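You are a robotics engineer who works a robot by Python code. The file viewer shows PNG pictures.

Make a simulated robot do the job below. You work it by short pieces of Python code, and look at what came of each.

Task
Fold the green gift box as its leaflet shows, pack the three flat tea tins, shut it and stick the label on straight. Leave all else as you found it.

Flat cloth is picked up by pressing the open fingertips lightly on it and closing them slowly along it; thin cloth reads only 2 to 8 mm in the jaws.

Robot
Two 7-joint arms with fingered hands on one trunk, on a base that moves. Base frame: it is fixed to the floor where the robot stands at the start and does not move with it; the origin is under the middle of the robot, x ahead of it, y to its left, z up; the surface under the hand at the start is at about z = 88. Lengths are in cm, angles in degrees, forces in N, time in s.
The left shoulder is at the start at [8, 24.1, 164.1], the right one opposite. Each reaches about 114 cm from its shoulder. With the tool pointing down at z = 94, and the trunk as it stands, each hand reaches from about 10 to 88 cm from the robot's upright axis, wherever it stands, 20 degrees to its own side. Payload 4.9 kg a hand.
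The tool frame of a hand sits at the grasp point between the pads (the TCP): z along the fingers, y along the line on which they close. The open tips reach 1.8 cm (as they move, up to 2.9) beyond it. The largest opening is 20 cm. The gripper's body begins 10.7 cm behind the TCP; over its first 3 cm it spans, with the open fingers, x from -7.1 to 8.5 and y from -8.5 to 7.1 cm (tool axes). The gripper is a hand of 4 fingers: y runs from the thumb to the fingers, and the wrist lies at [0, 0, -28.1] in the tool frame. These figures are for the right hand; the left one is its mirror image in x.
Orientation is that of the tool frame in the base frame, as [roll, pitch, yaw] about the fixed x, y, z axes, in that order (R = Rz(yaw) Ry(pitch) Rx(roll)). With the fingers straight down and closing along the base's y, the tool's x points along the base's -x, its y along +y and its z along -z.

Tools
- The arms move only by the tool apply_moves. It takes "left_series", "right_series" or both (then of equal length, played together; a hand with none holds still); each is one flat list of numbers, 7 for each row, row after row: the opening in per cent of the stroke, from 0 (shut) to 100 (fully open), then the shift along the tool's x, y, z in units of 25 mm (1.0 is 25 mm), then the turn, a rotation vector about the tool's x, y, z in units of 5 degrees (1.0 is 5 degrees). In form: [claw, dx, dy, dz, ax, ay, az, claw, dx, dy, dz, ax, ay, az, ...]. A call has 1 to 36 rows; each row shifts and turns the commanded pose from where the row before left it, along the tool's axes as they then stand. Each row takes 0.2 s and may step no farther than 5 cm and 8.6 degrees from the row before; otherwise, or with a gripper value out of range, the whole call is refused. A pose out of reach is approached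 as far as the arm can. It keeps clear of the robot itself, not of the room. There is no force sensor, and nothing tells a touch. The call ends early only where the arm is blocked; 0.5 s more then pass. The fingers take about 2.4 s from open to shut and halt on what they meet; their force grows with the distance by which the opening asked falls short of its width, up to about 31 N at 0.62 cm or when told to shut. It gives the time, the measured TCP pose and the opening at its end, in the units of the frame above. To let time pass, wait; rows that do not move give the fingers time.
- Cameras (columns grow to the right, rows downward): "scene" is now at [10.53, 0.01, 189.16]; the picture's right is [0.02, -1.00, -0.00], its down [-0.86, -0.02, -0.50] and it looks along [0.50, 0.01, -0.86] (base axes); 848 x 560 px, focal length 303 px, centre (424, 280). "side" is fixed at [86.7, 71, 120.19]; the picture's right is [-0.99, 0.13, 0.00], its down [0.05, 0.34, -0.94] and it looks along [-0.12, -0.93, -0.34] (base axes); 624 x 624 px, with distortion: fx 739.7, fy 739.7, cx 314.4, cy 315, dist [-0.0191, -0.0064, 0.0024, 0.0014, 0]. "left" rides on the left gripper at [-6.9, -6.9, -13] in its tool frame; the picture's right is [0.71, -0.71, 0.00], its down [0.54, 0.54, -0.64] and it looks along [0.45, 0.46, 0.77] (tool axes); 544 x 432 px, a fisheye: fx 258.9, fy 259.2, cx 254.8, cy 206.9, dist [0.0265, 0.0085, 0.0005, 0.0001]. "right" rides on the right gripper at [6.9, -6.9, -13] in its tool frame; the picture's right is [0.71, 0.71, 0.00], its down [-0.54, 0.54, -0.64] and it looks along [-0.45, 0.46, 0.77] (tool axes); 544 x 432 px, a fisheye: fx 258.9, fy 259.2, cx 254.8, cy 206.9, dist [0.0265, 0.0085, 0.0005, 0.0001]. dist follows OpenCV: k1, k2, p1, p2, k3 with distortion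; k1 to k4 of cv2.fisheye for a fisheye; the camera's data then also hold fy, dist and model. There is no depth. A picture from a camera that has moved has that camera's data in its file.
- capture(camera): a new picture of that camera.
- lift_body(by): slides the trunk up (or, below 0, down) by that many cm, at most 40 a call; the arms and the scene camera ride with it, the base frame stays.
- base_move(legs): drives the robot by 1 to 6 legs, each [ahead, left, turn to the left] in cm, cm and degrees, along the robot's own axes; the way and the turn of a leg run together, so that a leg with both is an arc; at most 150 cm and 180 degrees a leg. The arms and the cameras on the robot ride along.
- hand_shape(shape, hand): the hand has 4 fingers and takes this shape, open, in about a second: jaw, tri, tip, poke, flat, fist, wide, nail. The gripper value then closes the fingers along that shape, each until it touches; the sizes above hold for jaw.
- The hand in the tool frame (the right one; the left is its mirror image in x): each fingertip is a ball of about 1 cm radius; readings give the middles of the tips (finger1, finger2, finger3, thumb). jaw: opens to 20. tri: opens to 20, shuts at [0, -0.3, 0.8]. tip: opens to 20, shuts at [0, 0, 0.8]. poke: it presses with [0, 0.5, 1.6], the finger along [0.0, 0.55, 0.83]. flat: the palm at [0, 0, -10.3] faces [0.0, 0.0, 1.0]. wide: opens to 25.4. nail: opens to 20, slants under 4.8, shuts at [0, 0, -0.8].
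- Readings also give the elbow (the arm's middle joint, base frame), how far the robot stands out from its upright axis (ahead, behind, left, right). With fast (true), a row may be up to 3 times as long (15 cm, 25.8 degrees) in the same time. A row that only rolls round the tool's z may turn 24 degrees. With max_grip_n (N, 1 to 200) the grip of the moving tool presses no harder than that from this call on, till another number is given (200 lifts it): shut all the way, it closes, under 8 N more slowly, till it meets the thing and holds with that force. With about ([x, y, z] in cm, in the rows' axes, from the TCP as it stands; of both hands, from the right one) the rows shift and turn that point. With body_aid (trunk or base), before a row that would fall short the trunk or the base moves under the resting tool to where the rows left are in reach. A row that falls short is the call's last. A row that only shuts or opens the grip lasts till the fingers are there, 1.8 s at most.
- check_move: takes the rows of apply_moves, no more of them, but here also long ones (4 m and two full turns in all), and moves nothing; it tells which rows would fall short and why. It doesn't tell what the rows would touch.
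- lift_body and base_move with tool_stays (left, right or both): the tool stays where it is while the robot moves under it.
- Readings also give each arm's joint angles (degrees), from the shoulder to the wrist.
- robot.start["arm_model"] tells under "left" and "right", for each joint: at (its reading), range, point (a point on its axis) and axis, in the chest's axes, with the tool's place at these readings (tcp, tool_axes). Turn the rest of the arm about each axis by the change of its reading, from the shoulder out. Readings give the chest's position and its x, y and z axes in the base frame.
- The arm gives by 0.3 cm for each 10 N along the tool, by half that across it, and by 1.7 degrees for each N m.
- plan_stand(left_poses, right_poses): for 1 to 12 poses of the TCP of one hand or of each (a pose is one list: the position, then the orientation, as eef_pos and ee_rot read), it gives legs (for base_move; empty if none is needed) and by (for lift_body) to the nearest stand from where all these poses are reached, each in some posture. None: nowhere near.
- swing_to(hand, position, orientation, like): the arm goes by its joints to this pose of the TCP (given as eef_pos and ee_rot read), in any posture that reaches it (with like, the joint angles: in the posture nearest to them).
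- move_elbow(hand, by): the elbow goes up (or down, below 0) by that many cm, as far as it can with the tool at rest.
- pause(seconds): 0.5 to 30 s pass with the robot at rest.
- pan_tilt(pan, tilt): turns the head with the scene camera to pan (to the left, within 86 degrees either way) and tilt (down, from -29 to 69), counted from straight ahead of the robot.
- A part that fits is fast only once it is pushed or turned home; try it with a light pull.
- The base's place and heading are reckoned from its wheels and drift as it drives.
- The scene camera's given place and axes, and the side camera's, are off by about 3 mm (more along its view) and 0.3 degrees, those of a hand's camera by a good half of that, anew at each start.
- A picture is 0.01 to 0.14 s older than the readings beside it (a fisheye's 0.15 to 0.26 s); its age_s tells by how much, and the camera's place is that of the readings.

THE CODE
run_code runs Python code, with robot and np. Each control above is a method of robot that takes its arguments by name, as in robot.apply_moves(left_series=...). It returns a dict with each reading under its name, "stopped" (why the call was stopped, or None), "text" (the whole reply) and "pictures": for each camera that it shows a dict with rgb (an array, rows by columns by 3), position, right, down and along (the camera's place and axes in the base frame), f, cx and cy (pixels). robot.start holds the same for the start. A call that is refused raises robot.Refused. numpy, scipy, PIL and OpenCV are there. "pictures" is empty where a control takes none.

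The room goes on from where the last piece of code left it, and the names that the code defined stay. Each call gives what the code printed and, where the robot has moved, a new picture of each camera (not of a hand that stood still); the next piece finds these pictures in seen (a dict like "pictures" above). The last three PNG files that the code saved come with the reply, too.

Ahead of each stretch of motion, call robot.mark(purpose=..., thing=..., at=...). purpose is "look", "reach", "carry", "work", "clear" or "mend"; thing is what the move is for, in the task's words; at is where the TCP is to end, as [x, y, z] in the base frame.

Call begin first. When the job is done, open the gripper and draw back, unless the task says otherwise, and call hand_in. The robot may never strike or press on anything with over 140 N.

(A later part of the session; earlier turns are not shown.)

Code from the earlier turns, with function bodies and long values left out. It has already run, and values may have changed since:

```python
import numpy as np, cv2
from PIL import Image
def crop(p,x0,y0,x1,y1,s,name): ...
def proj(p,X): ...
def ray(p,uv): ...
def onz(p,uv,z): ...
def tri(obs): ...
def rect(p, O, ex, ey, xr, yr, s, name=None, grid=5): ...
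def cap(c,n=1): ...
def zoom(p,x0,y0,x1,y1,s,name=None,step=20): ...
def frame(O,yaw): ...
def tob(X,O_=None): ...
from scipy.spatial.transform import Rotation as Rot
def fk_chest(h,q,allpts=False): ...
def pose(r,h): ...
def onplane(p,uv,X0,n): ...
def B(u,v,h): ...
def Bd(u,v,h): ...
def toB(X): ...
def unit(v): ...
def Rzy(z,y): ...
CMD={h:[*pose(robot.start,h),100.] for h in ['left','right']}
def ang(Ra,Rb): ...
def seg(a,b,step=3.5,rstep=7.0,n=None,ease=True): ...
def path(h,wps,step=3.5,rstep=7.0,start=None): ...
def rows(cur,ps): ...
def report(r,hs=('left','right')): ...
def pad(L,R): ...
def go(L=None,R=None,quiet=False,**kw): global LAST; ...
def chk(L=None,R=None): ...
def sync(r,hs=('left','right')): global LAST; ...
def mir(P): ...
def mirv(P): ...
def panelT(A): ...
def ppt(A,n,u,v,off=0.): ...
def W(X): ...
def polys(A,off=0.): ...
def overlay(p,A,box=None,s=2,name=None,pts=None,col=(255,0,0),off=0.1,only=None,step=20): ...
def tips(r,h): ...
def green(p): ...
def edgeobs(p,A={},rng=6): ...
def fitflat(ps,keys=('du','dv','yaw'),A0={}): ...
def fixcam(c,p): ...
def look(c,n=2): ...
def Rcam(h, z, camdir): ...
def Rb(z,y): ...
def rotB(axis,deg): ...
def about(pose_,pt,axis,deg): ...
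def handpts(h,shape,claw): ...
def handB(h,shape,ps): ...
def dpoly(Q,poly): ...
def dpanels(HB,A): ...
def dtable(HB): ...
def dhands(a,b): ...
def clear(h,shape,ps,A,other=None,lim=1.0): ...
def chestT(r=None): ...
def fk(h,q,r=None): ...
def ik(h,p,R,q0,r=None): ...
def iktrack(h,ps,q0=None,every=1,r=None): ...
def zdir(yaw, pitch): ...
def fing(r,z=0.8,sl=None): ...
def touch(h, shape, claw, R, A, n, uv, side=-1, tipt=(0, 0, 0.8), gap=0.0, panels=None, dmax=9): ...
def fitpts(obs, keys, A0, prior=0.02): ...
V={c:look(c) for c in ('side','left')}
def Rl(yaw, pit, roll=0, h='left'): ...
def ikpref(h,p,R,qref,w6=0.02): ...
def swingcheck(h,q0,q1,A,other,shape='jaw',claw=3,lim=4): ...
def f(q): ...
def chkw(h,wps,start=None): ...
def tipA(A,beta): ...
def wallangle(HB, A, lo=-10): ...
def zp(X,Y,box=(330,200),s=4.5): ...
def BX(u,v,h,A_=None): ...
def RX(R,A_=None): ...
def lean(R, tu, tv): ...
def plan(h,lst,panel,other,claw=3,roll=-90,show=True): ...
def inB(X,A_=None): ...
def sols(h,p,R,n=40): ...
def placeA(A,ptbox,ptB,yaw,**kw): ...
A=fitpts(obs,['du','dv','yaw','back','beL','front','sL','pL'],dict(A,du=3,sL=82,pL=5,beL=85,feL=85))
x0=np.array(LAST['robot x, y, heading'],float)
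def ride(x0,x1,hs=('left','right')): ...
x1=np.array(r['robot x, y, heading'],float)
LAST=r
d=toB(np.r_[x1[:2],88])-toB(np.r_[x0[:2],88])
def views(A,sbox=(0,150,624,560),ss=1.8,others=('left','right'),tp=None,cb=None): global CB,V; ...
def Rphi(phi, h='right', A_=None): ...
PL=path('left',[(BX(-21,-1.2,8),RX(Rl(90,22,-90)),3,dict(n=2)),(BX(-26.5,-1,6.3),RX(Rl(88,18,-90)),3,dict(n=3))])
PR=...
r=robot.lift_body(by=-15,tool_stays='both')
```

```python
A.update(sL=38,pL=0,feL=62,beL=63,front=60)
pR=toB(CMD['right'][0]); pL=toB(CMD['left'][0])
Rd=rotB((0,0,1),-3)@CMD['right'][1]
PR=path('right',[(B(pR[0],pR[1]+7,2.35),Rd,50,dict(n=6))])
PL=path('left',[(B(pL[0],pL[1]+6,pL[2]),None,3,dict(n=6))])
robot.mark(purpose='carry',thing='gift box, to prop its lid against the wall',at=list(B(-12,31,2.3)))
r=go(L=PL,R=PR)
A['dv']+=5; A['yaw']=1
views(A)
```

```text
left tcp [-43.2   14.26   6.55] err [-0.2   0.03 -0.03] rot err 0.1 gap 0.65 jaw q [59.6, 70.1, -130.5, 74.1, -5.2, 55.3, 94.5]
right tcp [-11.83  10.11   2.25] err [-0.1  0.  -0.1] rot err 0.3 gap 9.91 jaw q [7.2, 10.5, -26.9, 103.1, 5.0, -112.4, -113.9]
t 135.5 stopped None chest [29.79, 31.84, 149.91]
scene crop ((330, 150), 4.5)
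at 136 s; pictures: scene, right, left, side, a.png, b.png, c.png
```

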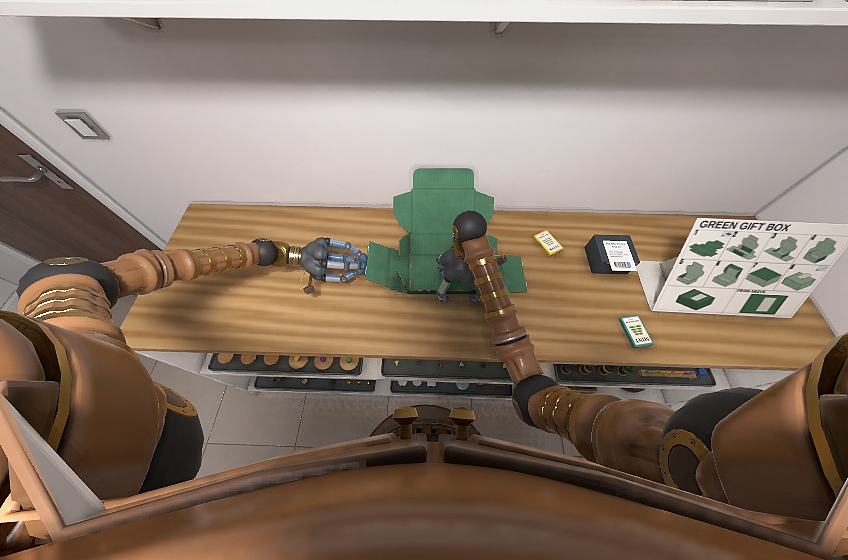

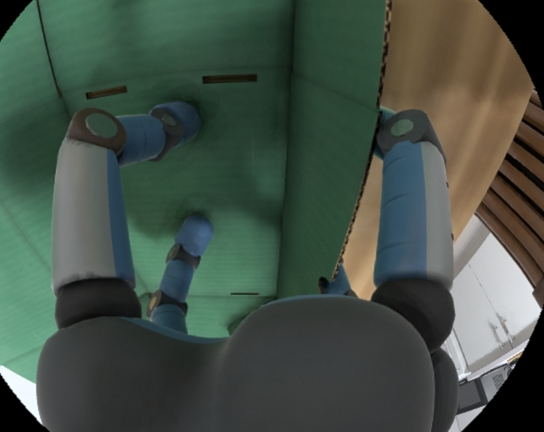

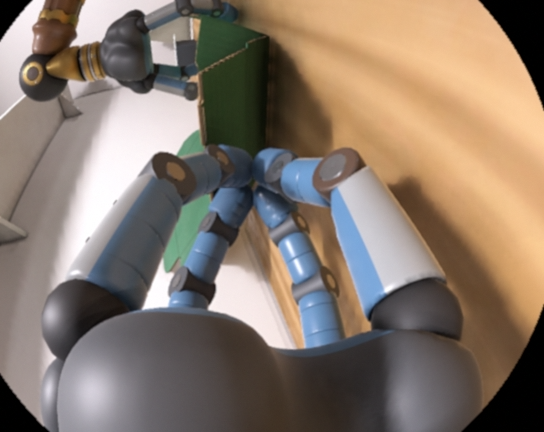

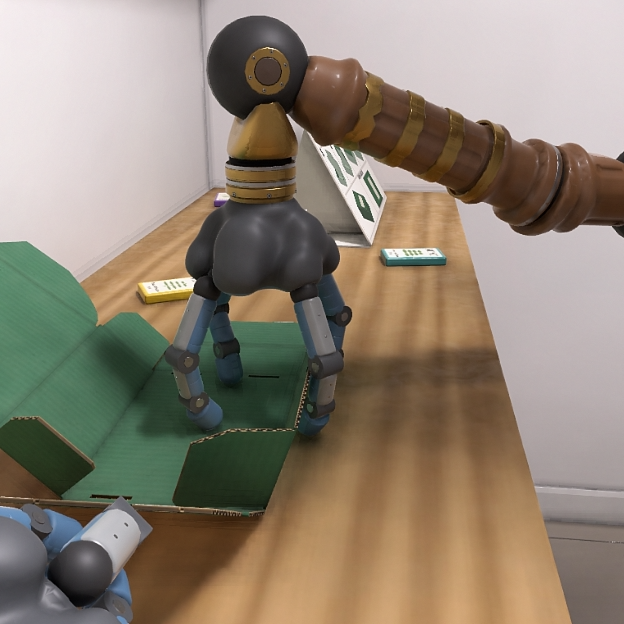

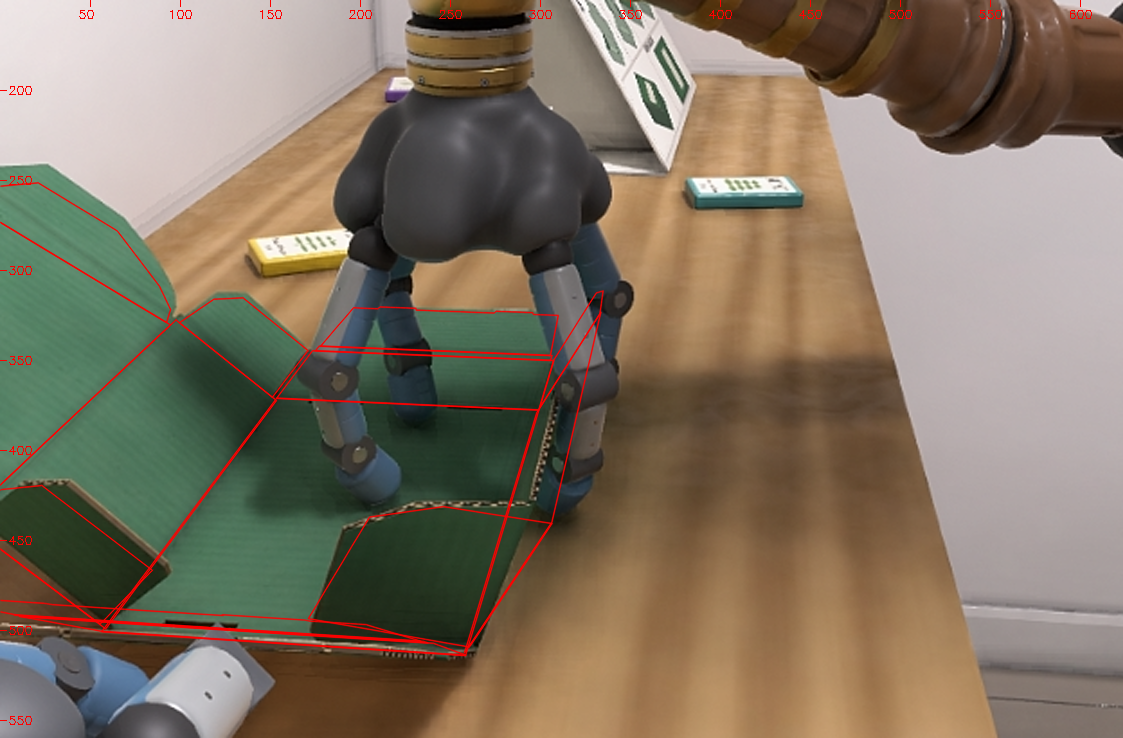

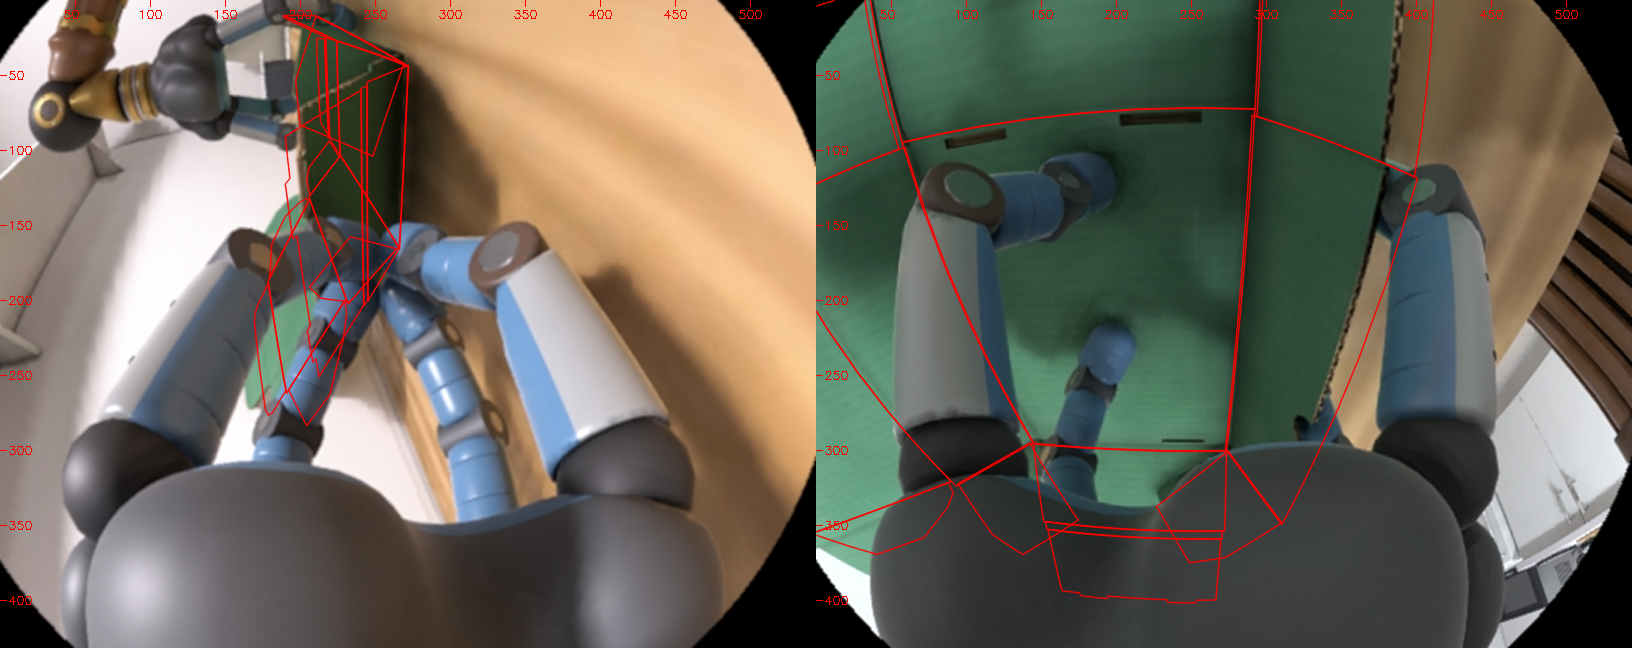

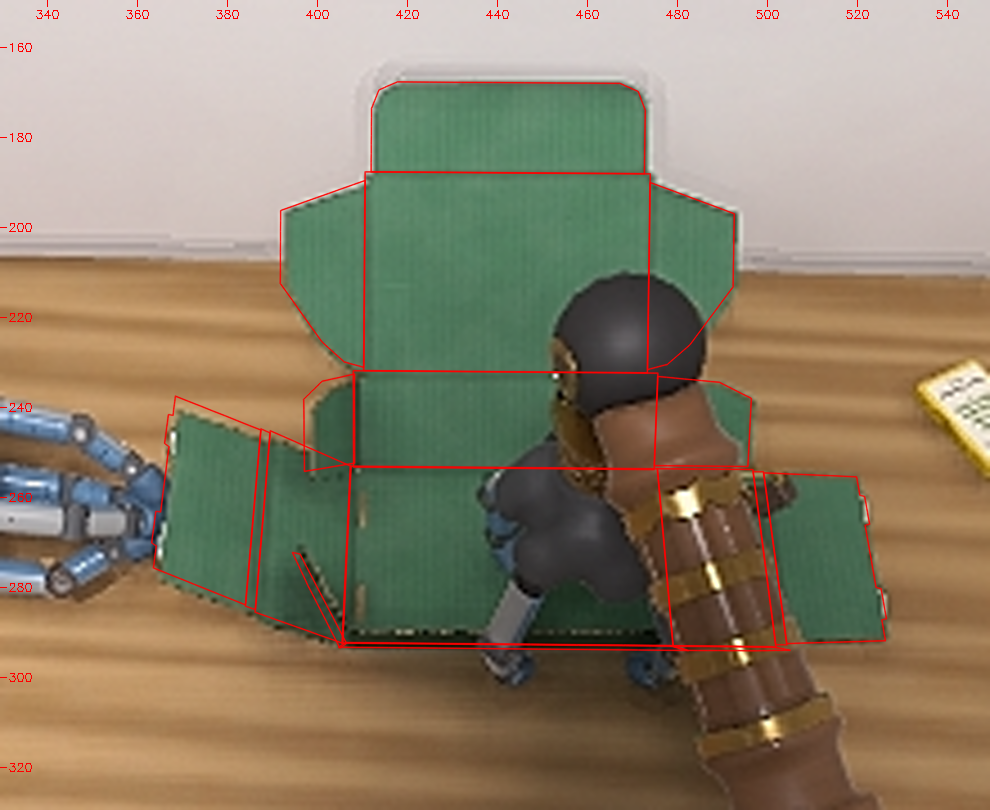

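```python
SB=((0,150),1.8)
obs=[(V['side'],'flR',(17.2,21.6),zp(134,229,*SB)),(V['side'],'flR',(17.2,27.1),zp(46,165,*SB)),(V['side'],'back',(11.6,15.05),zp(180,317,*SB)),(V['side'],'beR',(18.8,13.2),zp(244,293,*SB)),(V['side'],'beR',(18.8,8),zp(308,350,*SB)),(V['side'],'base',(11.6,7.7),zp(275,400,*SB)),(V['side'],'base',(-11.25,4.05),zp(200,624,*SB)),(V['side'],'base',(11.25,-4.05),zp(476,407,*SB)),
(V['side'],'beL',(-18.8,8),zp(168,570,*SB)),(V['side'],'beL',(-18.8,13.2),zp(71,482,*SB)),(V['side'],'front',(-11.6,-14.9),zp(531,503,*SB)),(V['side'],'feL',(-18.8,-13.2),zp(344,527,*SB)),
(V['scene'],'tuck',(0,36.8),zp(508,82,*CB)),(V['scene'],'lid',(-10.8,30.05),zp(366,175,*CB)),(V['scene'],'lid',(10.8,30.05),zp(650,174,*CB)),(V['scene'],'iR',(27.1,-7.1),zp(884,640,*CB)),(V['scene'],'iR',(27.1,7.1),zp(857,477,*CB)),(V['scene'],'iL',(-27.1,7.1),zp(177,411,*CB)),(V['scene'],'base',(-11.25,4.05),zp(362,509,*CB)),(V['scene'],'base',(-11.25,-4.05),zp(361,603,*CB)),
(V['left'],'flL',(-17.2,27.1),np.array([254,408])/1.5)]
A=fitpts(obs,['du','dv','yaw','back','lid','tuck','beL','front','feL','sL'],dict(A,tuck=0),prior=0.03); print(A)
print(toB(ppt(A,'tuck',0,36.8)) if np.ndim(ppt(A,'tuck',0,36.8))==1 and abs(ppt(A,'tuck',0,36.8)[2])>60 else ppt(A,'tuck',0,36.8))
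zoom(V['left'],120,100,330,400,3.5,'a.png');
```

```text
resid [-3.  -9.6  6.4 -8.6 -0.8 -0.3 -0.7  1.2 -1.2 -0.3  0.9 -0.3  2.3  1.6
 -0.4  1.3  3.3 -0.2 -2.6  0.6  0.3 -1.6  0.2 -0.1 -0.2 -0.1 -1.1 -1.3
  1.3 -1.6  1.6 -0.6  0.3 -0.7 -0.8 -0.7 -0.5  0.5 -0.6  0.4 18.6  6.8]
{'du': -16.38, 'dv': 15.51, 'yaw': 2.12, 'front': 72.2, 'back': 42.82, 'lid': 0.73, 'beL': 63.87, 'feL': 63.0, 'sL': 36.11, 'pL': 0, 'tuck': -21.61}
[-17.49805904  45.71322038  17.97262484]
at 136 s; pictures: a.png
```

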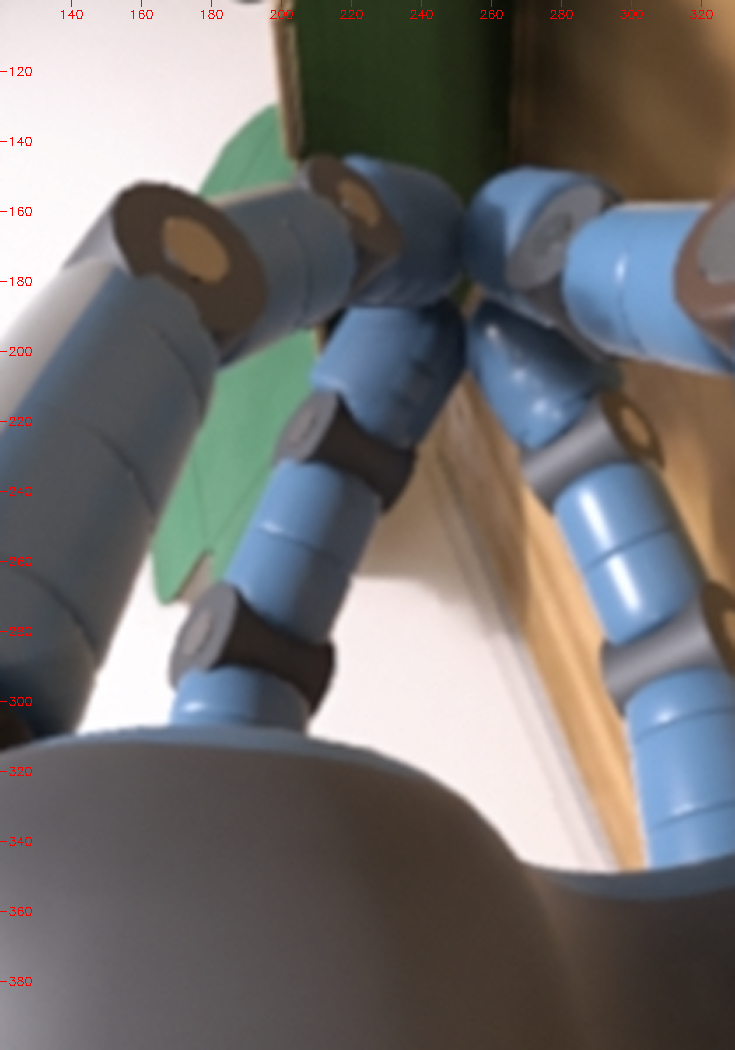

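```python
obs2=obs[2:-1]+[(V['left'],'tuck',(-9.8,36.2),np.array([167,271.])),(V['left'],'lid',(-10.8,30.05),np.array([179,257.])),obs[0],obs[1]]
A=fitpts(obs2,['du','dv','yaw','back','lid','tuck','beL','front','feL','sL','flR'],dict(A,tuck=0,lid=-8),prior=0.03); print(A)
print(ppt(A,'tuck',0,36.8))
views(A)
overlay(V['left'],A,(120,100,330,400),3.5,'b.png');
```

```text
resid [ 1.2 -1.6  1.5  0.3  0.4 -0.6  1.8 -0.6  0.4  1.2  0.2  1.4  2.4  0.1
 -2.3 -0.3  0.1 -0.2 -0.   0.   0.8 -1.3 -0.1 -1.3  1.5 -1.   1.5  0.1
  0.7 -0.1 -1.  -0.9 -0.3  0.1 -0.8 -0.1  0.   1.9  0.5  0.6 -5.7 -3.7
  1.6  0.8]
{'du': -16.37, 'dv': 15.56, 'yaw': 1.5, 'front': 70.78, 'back': 43.92, 'lid': -5.66, 'beL': 64.15, 'feL': 61.89, 'sL': 34.6, 'pL': 0, 'tuck': -4.52, 'flR': -4.29}
[-17.1653991   45.9350663   18.25593631]
scene crop ((330, 150), 4.5)
at 136 s; pictures: a.png, c.png, b.png
```

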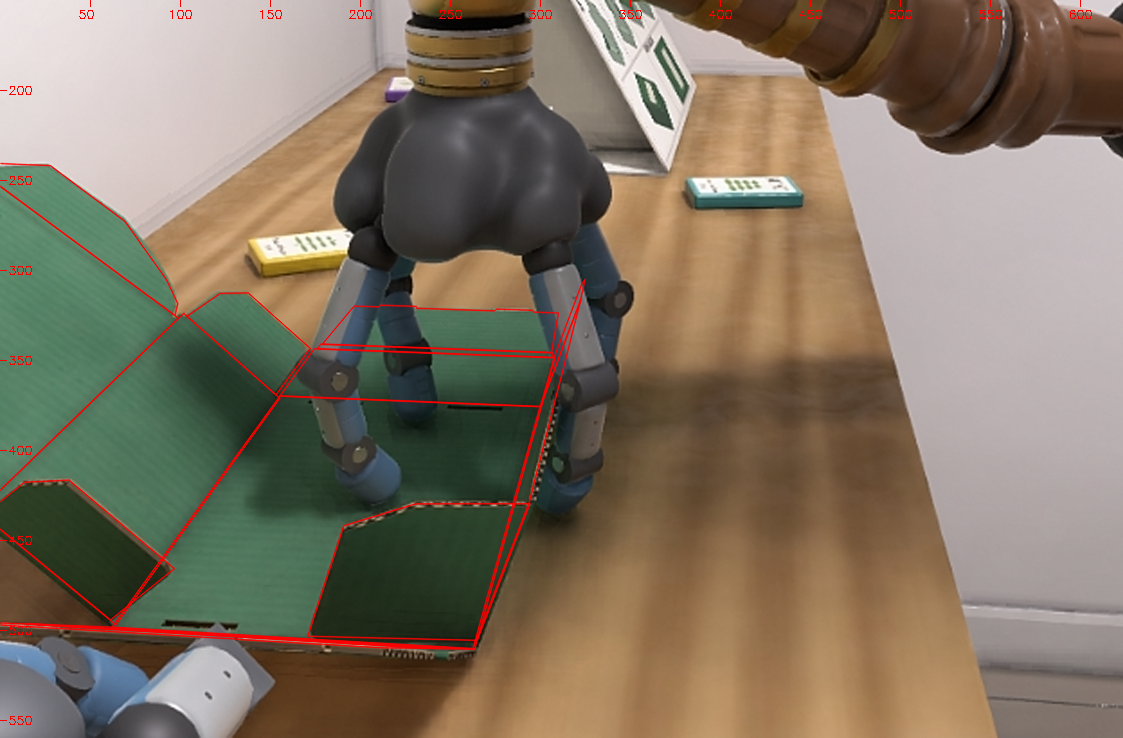

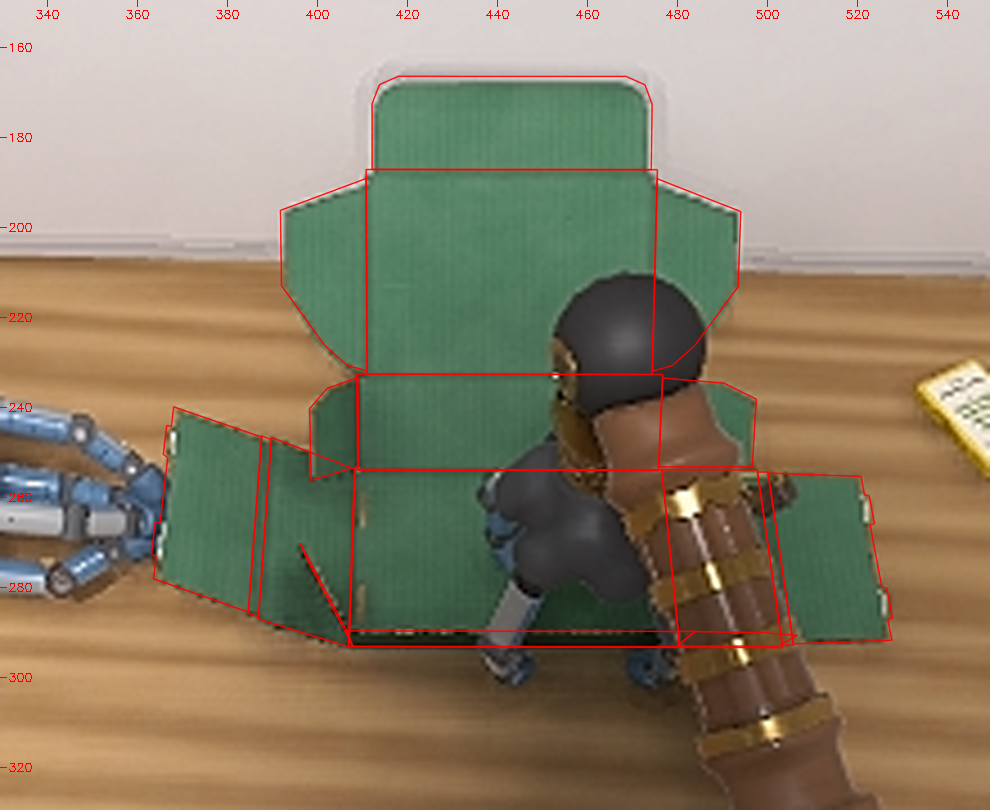

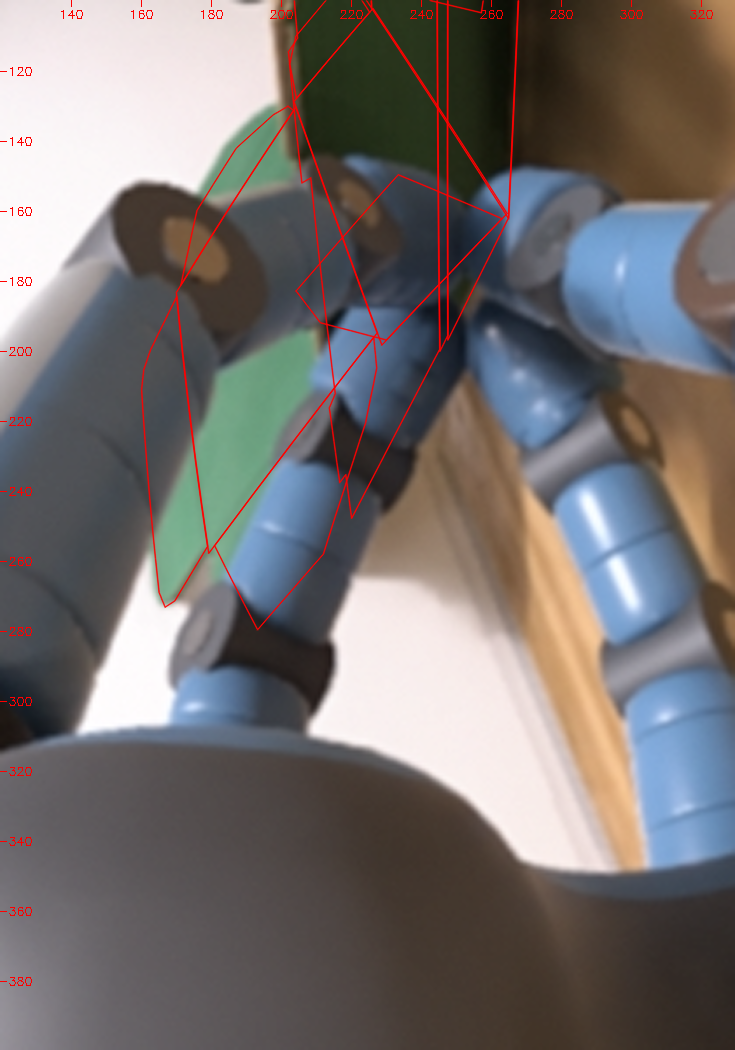

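```python
pR=toB(CMD['right'][0]); pL=toB(CMD['left'][0])
wR=[(B(pR[0]-0.3,pR[1]+13,2.35),None,50,dict(n=8))]
wL=[(B(pL[0]-0.2,pL[1]+11.5,pL[2]),Rl(70,18,-90),3,dict(n=8))]
print(chkw('right',[(wR[0][0],CMD['right'][1],50)]),chkw('left',wL))
PR=path('right',wR); PL=path('left',wL)
for i,w in enumerate(PL): print(clear('left','jaw',w,dict(A,dv=A['dv']+13*(i+1)/8,back=55),None,2))
r=go(L=PL,R=PR)
r=robot.lift_body(by=-14,tool_stays='both'); print(r['stopped']); sync(r); report(r)
A.update(dv=A['dv']+12.5,du=A['du']-0.3,back=66,lid=5,tuck=0,front=76)
views(A)
```

```text
every row is in reach every row is in reach
 iL:0.6(f1d@-28.5,-2.5-)
 iL:0.6(f1d@-28.5,-2.7-)
 iL:0.5(f1d@-28.5,-2.9-)
 iL:0.5(f1d@-28.5,-3.1-)
 iL:0.5(f1d@-28.4,-3.2-)
 iL:0.5(f1d@-28.4,-3.4-)
 iL:0.4(f1d@-28.4,-3.6-)
 iL:0.4(f1d@-28.4,-3.7-)
left tcp [-43.35  25.81   6.43] err [-0.16  0.08 -0.15] rot err 0.6 gap 0.65 jaw q [55.0, 66.5, -123.7, 65.8, 0.3, 47.5, 98.2]
right tcp [-12.23  23.18   2.23] err [-0.2   0.06 -0.12] rot err 0.2 gap 9.85 jaw q [3.9, 27.0, -25.1, 80.6, 11.4, -104.8, -113.3]
t 138.0 stopped None chest [29.89, 31.88, 149.92]
None
left tcp [-43.35  25.86   6.54] err [0. 0. 0.] rot err 0.0 gap 0.65 jaw q [60.6, 80.3, -121.9, 85.1, 2.4, 40.1, 105.8]
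right tcp [-12.22  23.14   2.2 ] err [0. 0. 0.] rot err 0.0 gap 9.94 jaw q [20.3, 40.7, -50.4, 91.8, 33.8, -115.6, -96.5]
t 142.9 stopped None chest [29.92, 31.87, 135.73]
scene crop ((330, 90), 4.5)
at 143 s; pictures: scene, right, left, side, a.png, b.png, c.png
```

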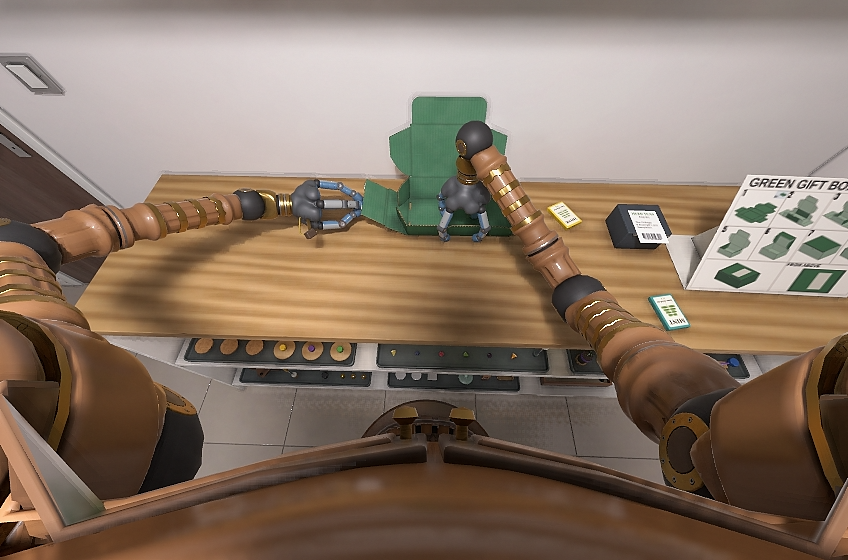

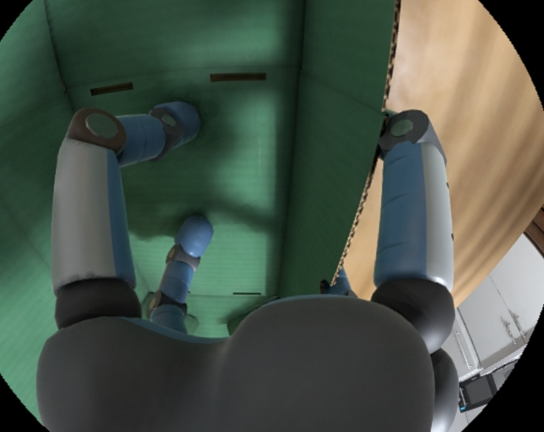

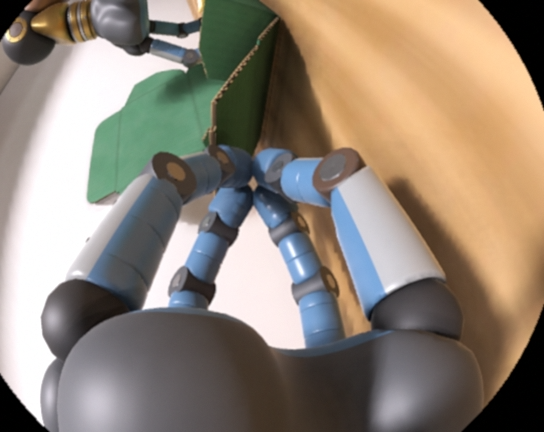

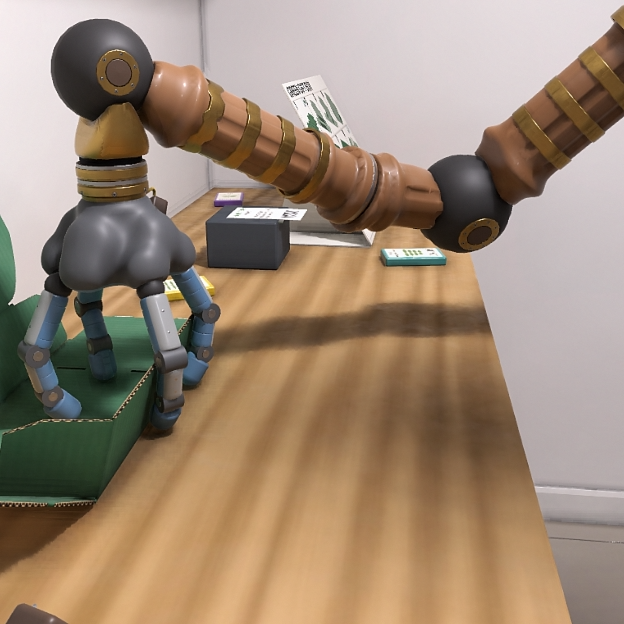

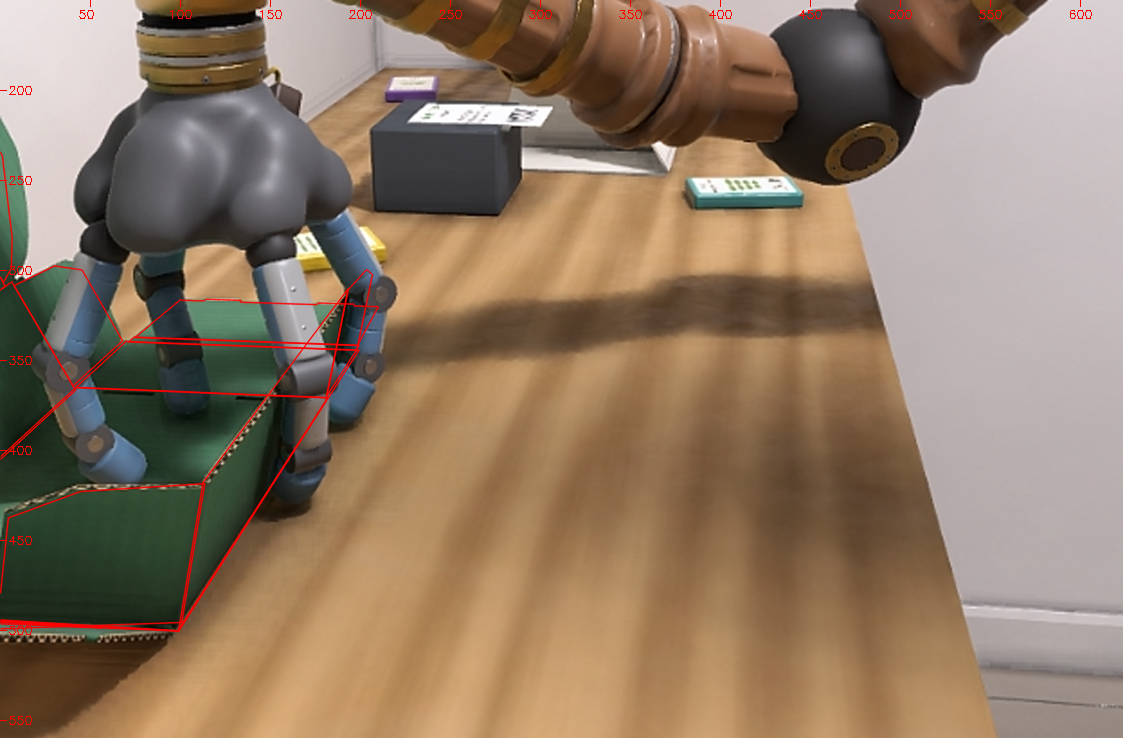

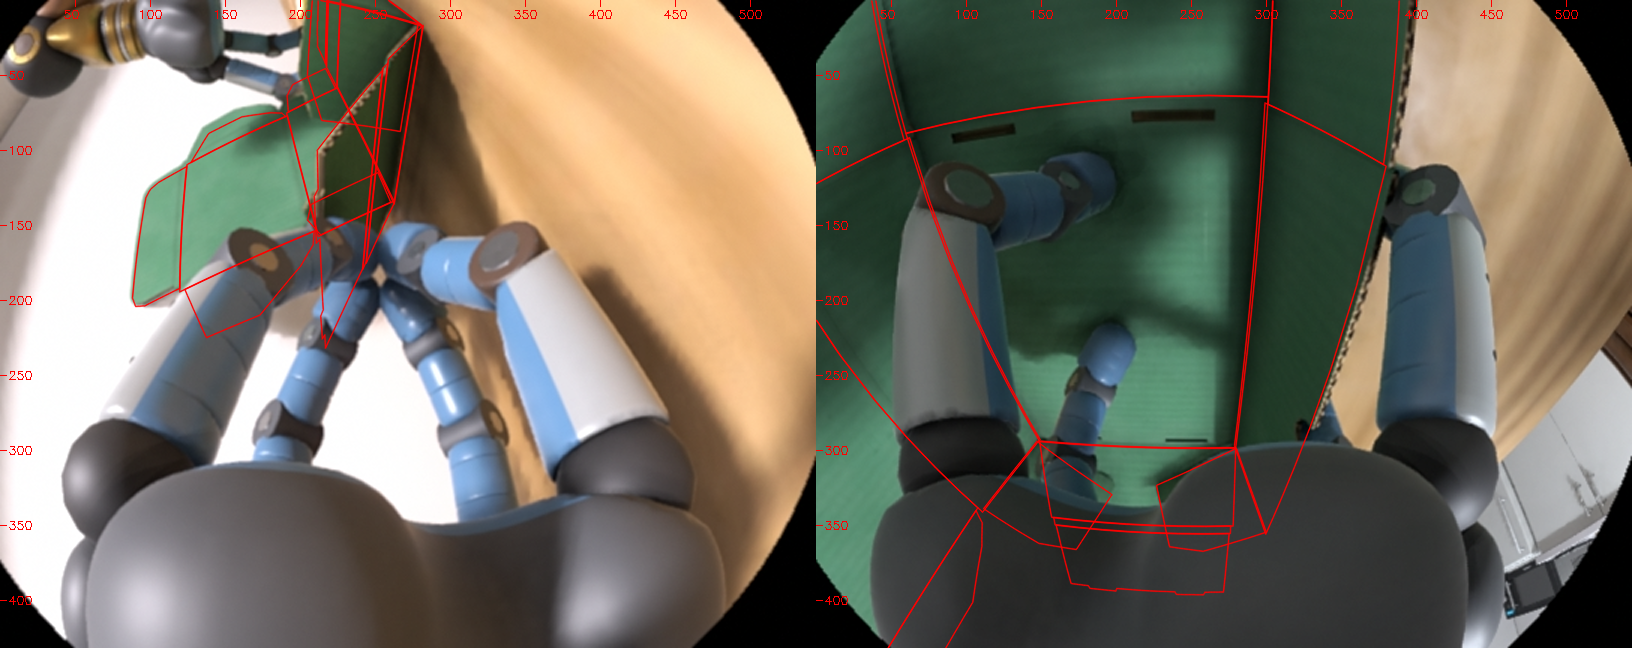

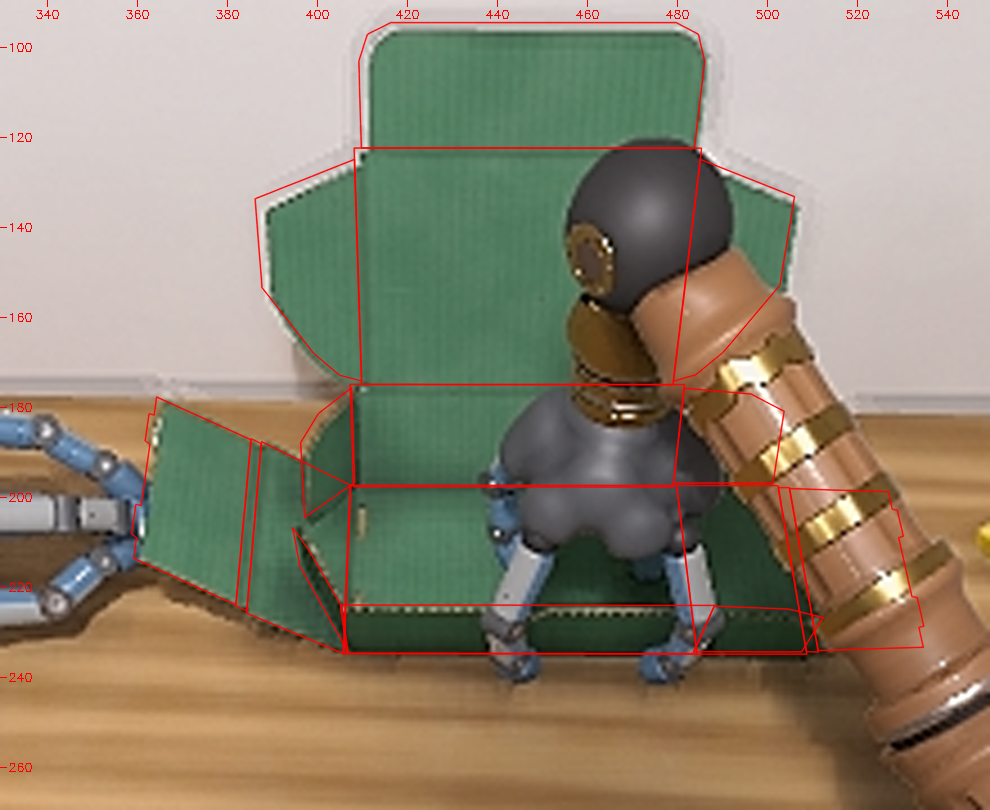

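```python
print('R elbow',toB(np.array(LAST['right_elbow'])).round(0),'L elbow',toB(np.array(LAST['left_elbow'])).round(0))
A.update(front=74,back=65,du=A['du']+0.15)
Anow=dict(A); pR=toB(CMD['right'][0])
wR=[(B(pR[0],pR[1],1.9),None,50,dict(n=1)),(B(pR[0]-0.2,pR[1]+9.2,1.9),None,50,dict(n=8))]
PR=path('right',wR)
PL=[]
for i,(s,uv) in enumerate([(36,-25.5),(41,-25),(46,-24.5),(51,-24),(55,-23.6),(57,-23.3),(58,-23.2),(59,-23),(60,-23)]):
    A=dict(Anow,dv=Anow['dv']+9.0*i/8,du=Anow['du']-0.2*i/8,back=65+22*i/8,lid=3)
    PL+=plan('left',[(dict(sL=s,pL=4,beL=75,feL=75),(uv,-1.8),(70,18))],'iL',handB('right','jaw',PR[i]))
    print('   table/wall',dtable(handB('left','jaw',PL[-1])))
print(chkw('left',PL),chkw('right',PR))
print(np.linalg.norm(PL[0][0]-CMD['left'][0]))
```

```text
R elbow [11. -9. 15.] L elbow [-82. -16.  38.]
{'sL': 36, 'pL': 4, 'beL': 75, 'feL': 75} 2.9 [-25.2  -2.1   6.5]  iL:-0.0(f1m@-27.4,-4.2-) hands:20.4(f1d/f3p)
   table/wall (np.float64(3.381752269791636), np.str_('f3p'))
{'sL': 41, 'pL': 4, 'beL': 75, 'feL': 75} 2.7 [-24.1  -2.1   7.4]  iL:-0.0(f1m@-27.1,-4.2-) hands:19.4(f1d/f3p)
   table/wall (np.float64(4.247562494220321), np.str_('f3p'))
{'sL': 46, 'pL': 4, 'beL': 75, 'feL': 75} 2.5 [-23.   -2.1   8.1]  iL:-0.0(f1m@-26.7,-4.2-) hands:18.3(f1d/f3p)
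   table/wall (np.float64(4.97371166626512), np.str_('f3p'))
{'sL': 51, 'pL': 4, 'beL': 75, 'feL': 75} 2.3 [-21.9  -2.1   8.7]  iL:-0.0(f1d@-25.7,-3.7-) hands:17.2(f1d/f3p)
   table/wall (np.float64(5.529545613332718), np.str_('f3p'))
{'sL': 55, 'pL': 4, 'beL': 75, 'feL': 75} 2.2 [-21.   -2.1   9. ]  iL:-0.0(f1d@-25.4,-3.7-) hands:16.4(f1d/f3p)
   table/wall (np.float64(5.866965589527541), np.str_('f3p'))
{'sL': 57, 'pL': 4, 'beL': 75, 'feL': 75} 2.2 [-20.5  -2.1   9.1]  iL:-0.0(f1d@-25.1,-3.7-) hands:16.0(f1d/f3p)
   table/wall (np.float64(5.91708591859022), np.str_('f3p'))
{'sL': 58, 'pL': 4, 'beL': 75, 'feL': 75} 2.1 [-20.2  -2.1   9.1]  iL:-0.0(f1d@-25.0,-3.7-) hands:15.7(f1d/f3p)
   table/wall (np.float64(5.9890776276575535), np.str_('f3p'))
{'sL': 59, 'pL': 4, 'beL': 75, 'feL': 75} 2.1 [-20.   -2.1   9.1]  iL:-0.0(f1d@-24.8,-3.7-) hands:15.5(f1d/f3p)
   table/wall (np.float64(5.943422487098078), np.str_('f3p'))
{'sL': 60, 'pL': 4, 'beL': 75, 'feL': 75} 2.1 [-19.8  -2.1   9.2]  iL:-0.0(f1d@-23.5,-2.6-) hands:15.3(f1d/f3p)
   table/wall (np.float64(6.093622294957174), np.str_('f3p'))
every row is in reach every row is in reach
1.7668681184154502
at 143 s; pictures: scene, side
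```

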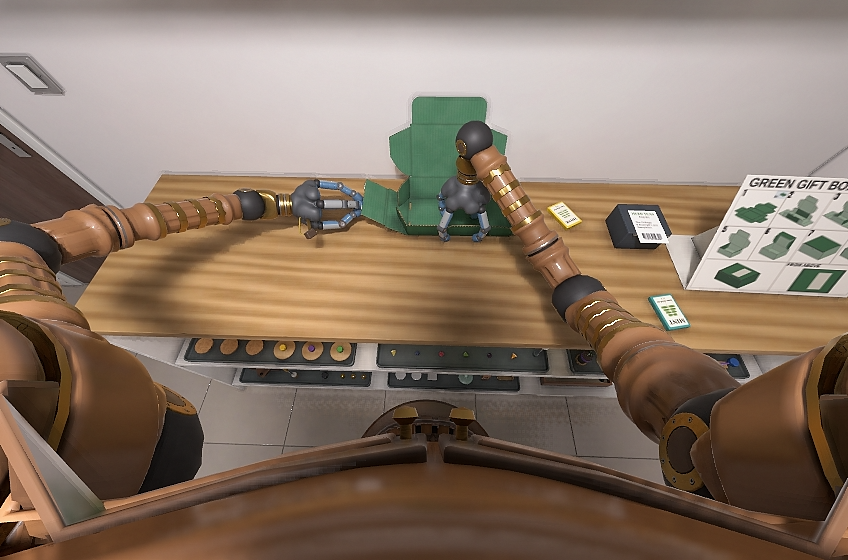

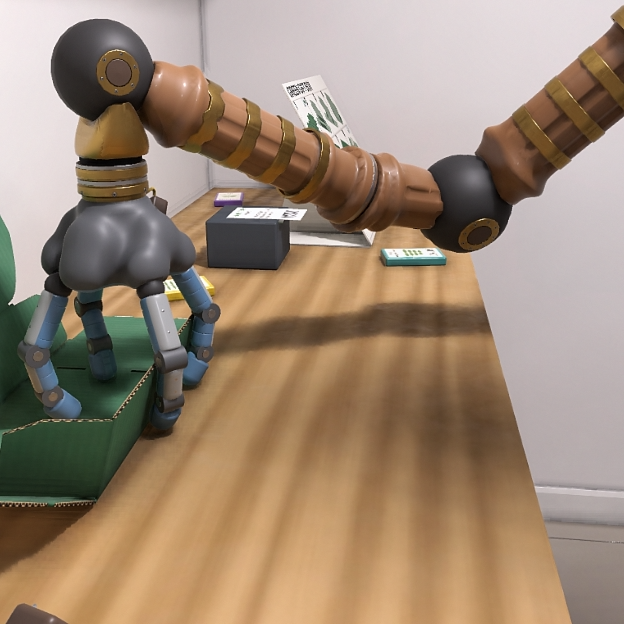

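```python
r=go(L=PL,R=PR)
A.update(sL=60,pL=4,beL=83,feL=80,front=75)
views(A)
```

```text
left tcp [-36.49  34.33   9.41] err [-0.04 -0.15  0.18] rot err 0.3 gap 0.68 jaw q [49.3, 80.8, -117.7, 77.7, 5.2, 36.0, 109.9]
right tcp [-12.42  32.41   2.16] err [0.   0.07 0.26] rot err 0.6 gap 10.03 jaw q [15.1, 51.3, -50.0, 72.3, 38.6, -105.8, -100.6]
t 145.2 stopped None chest [29.75, 31.8, 135.7]
scene crop ((330, 70), 4.5)
at 145 s; pictures: scene, right, left, side, a.png, b.png, c.png
```

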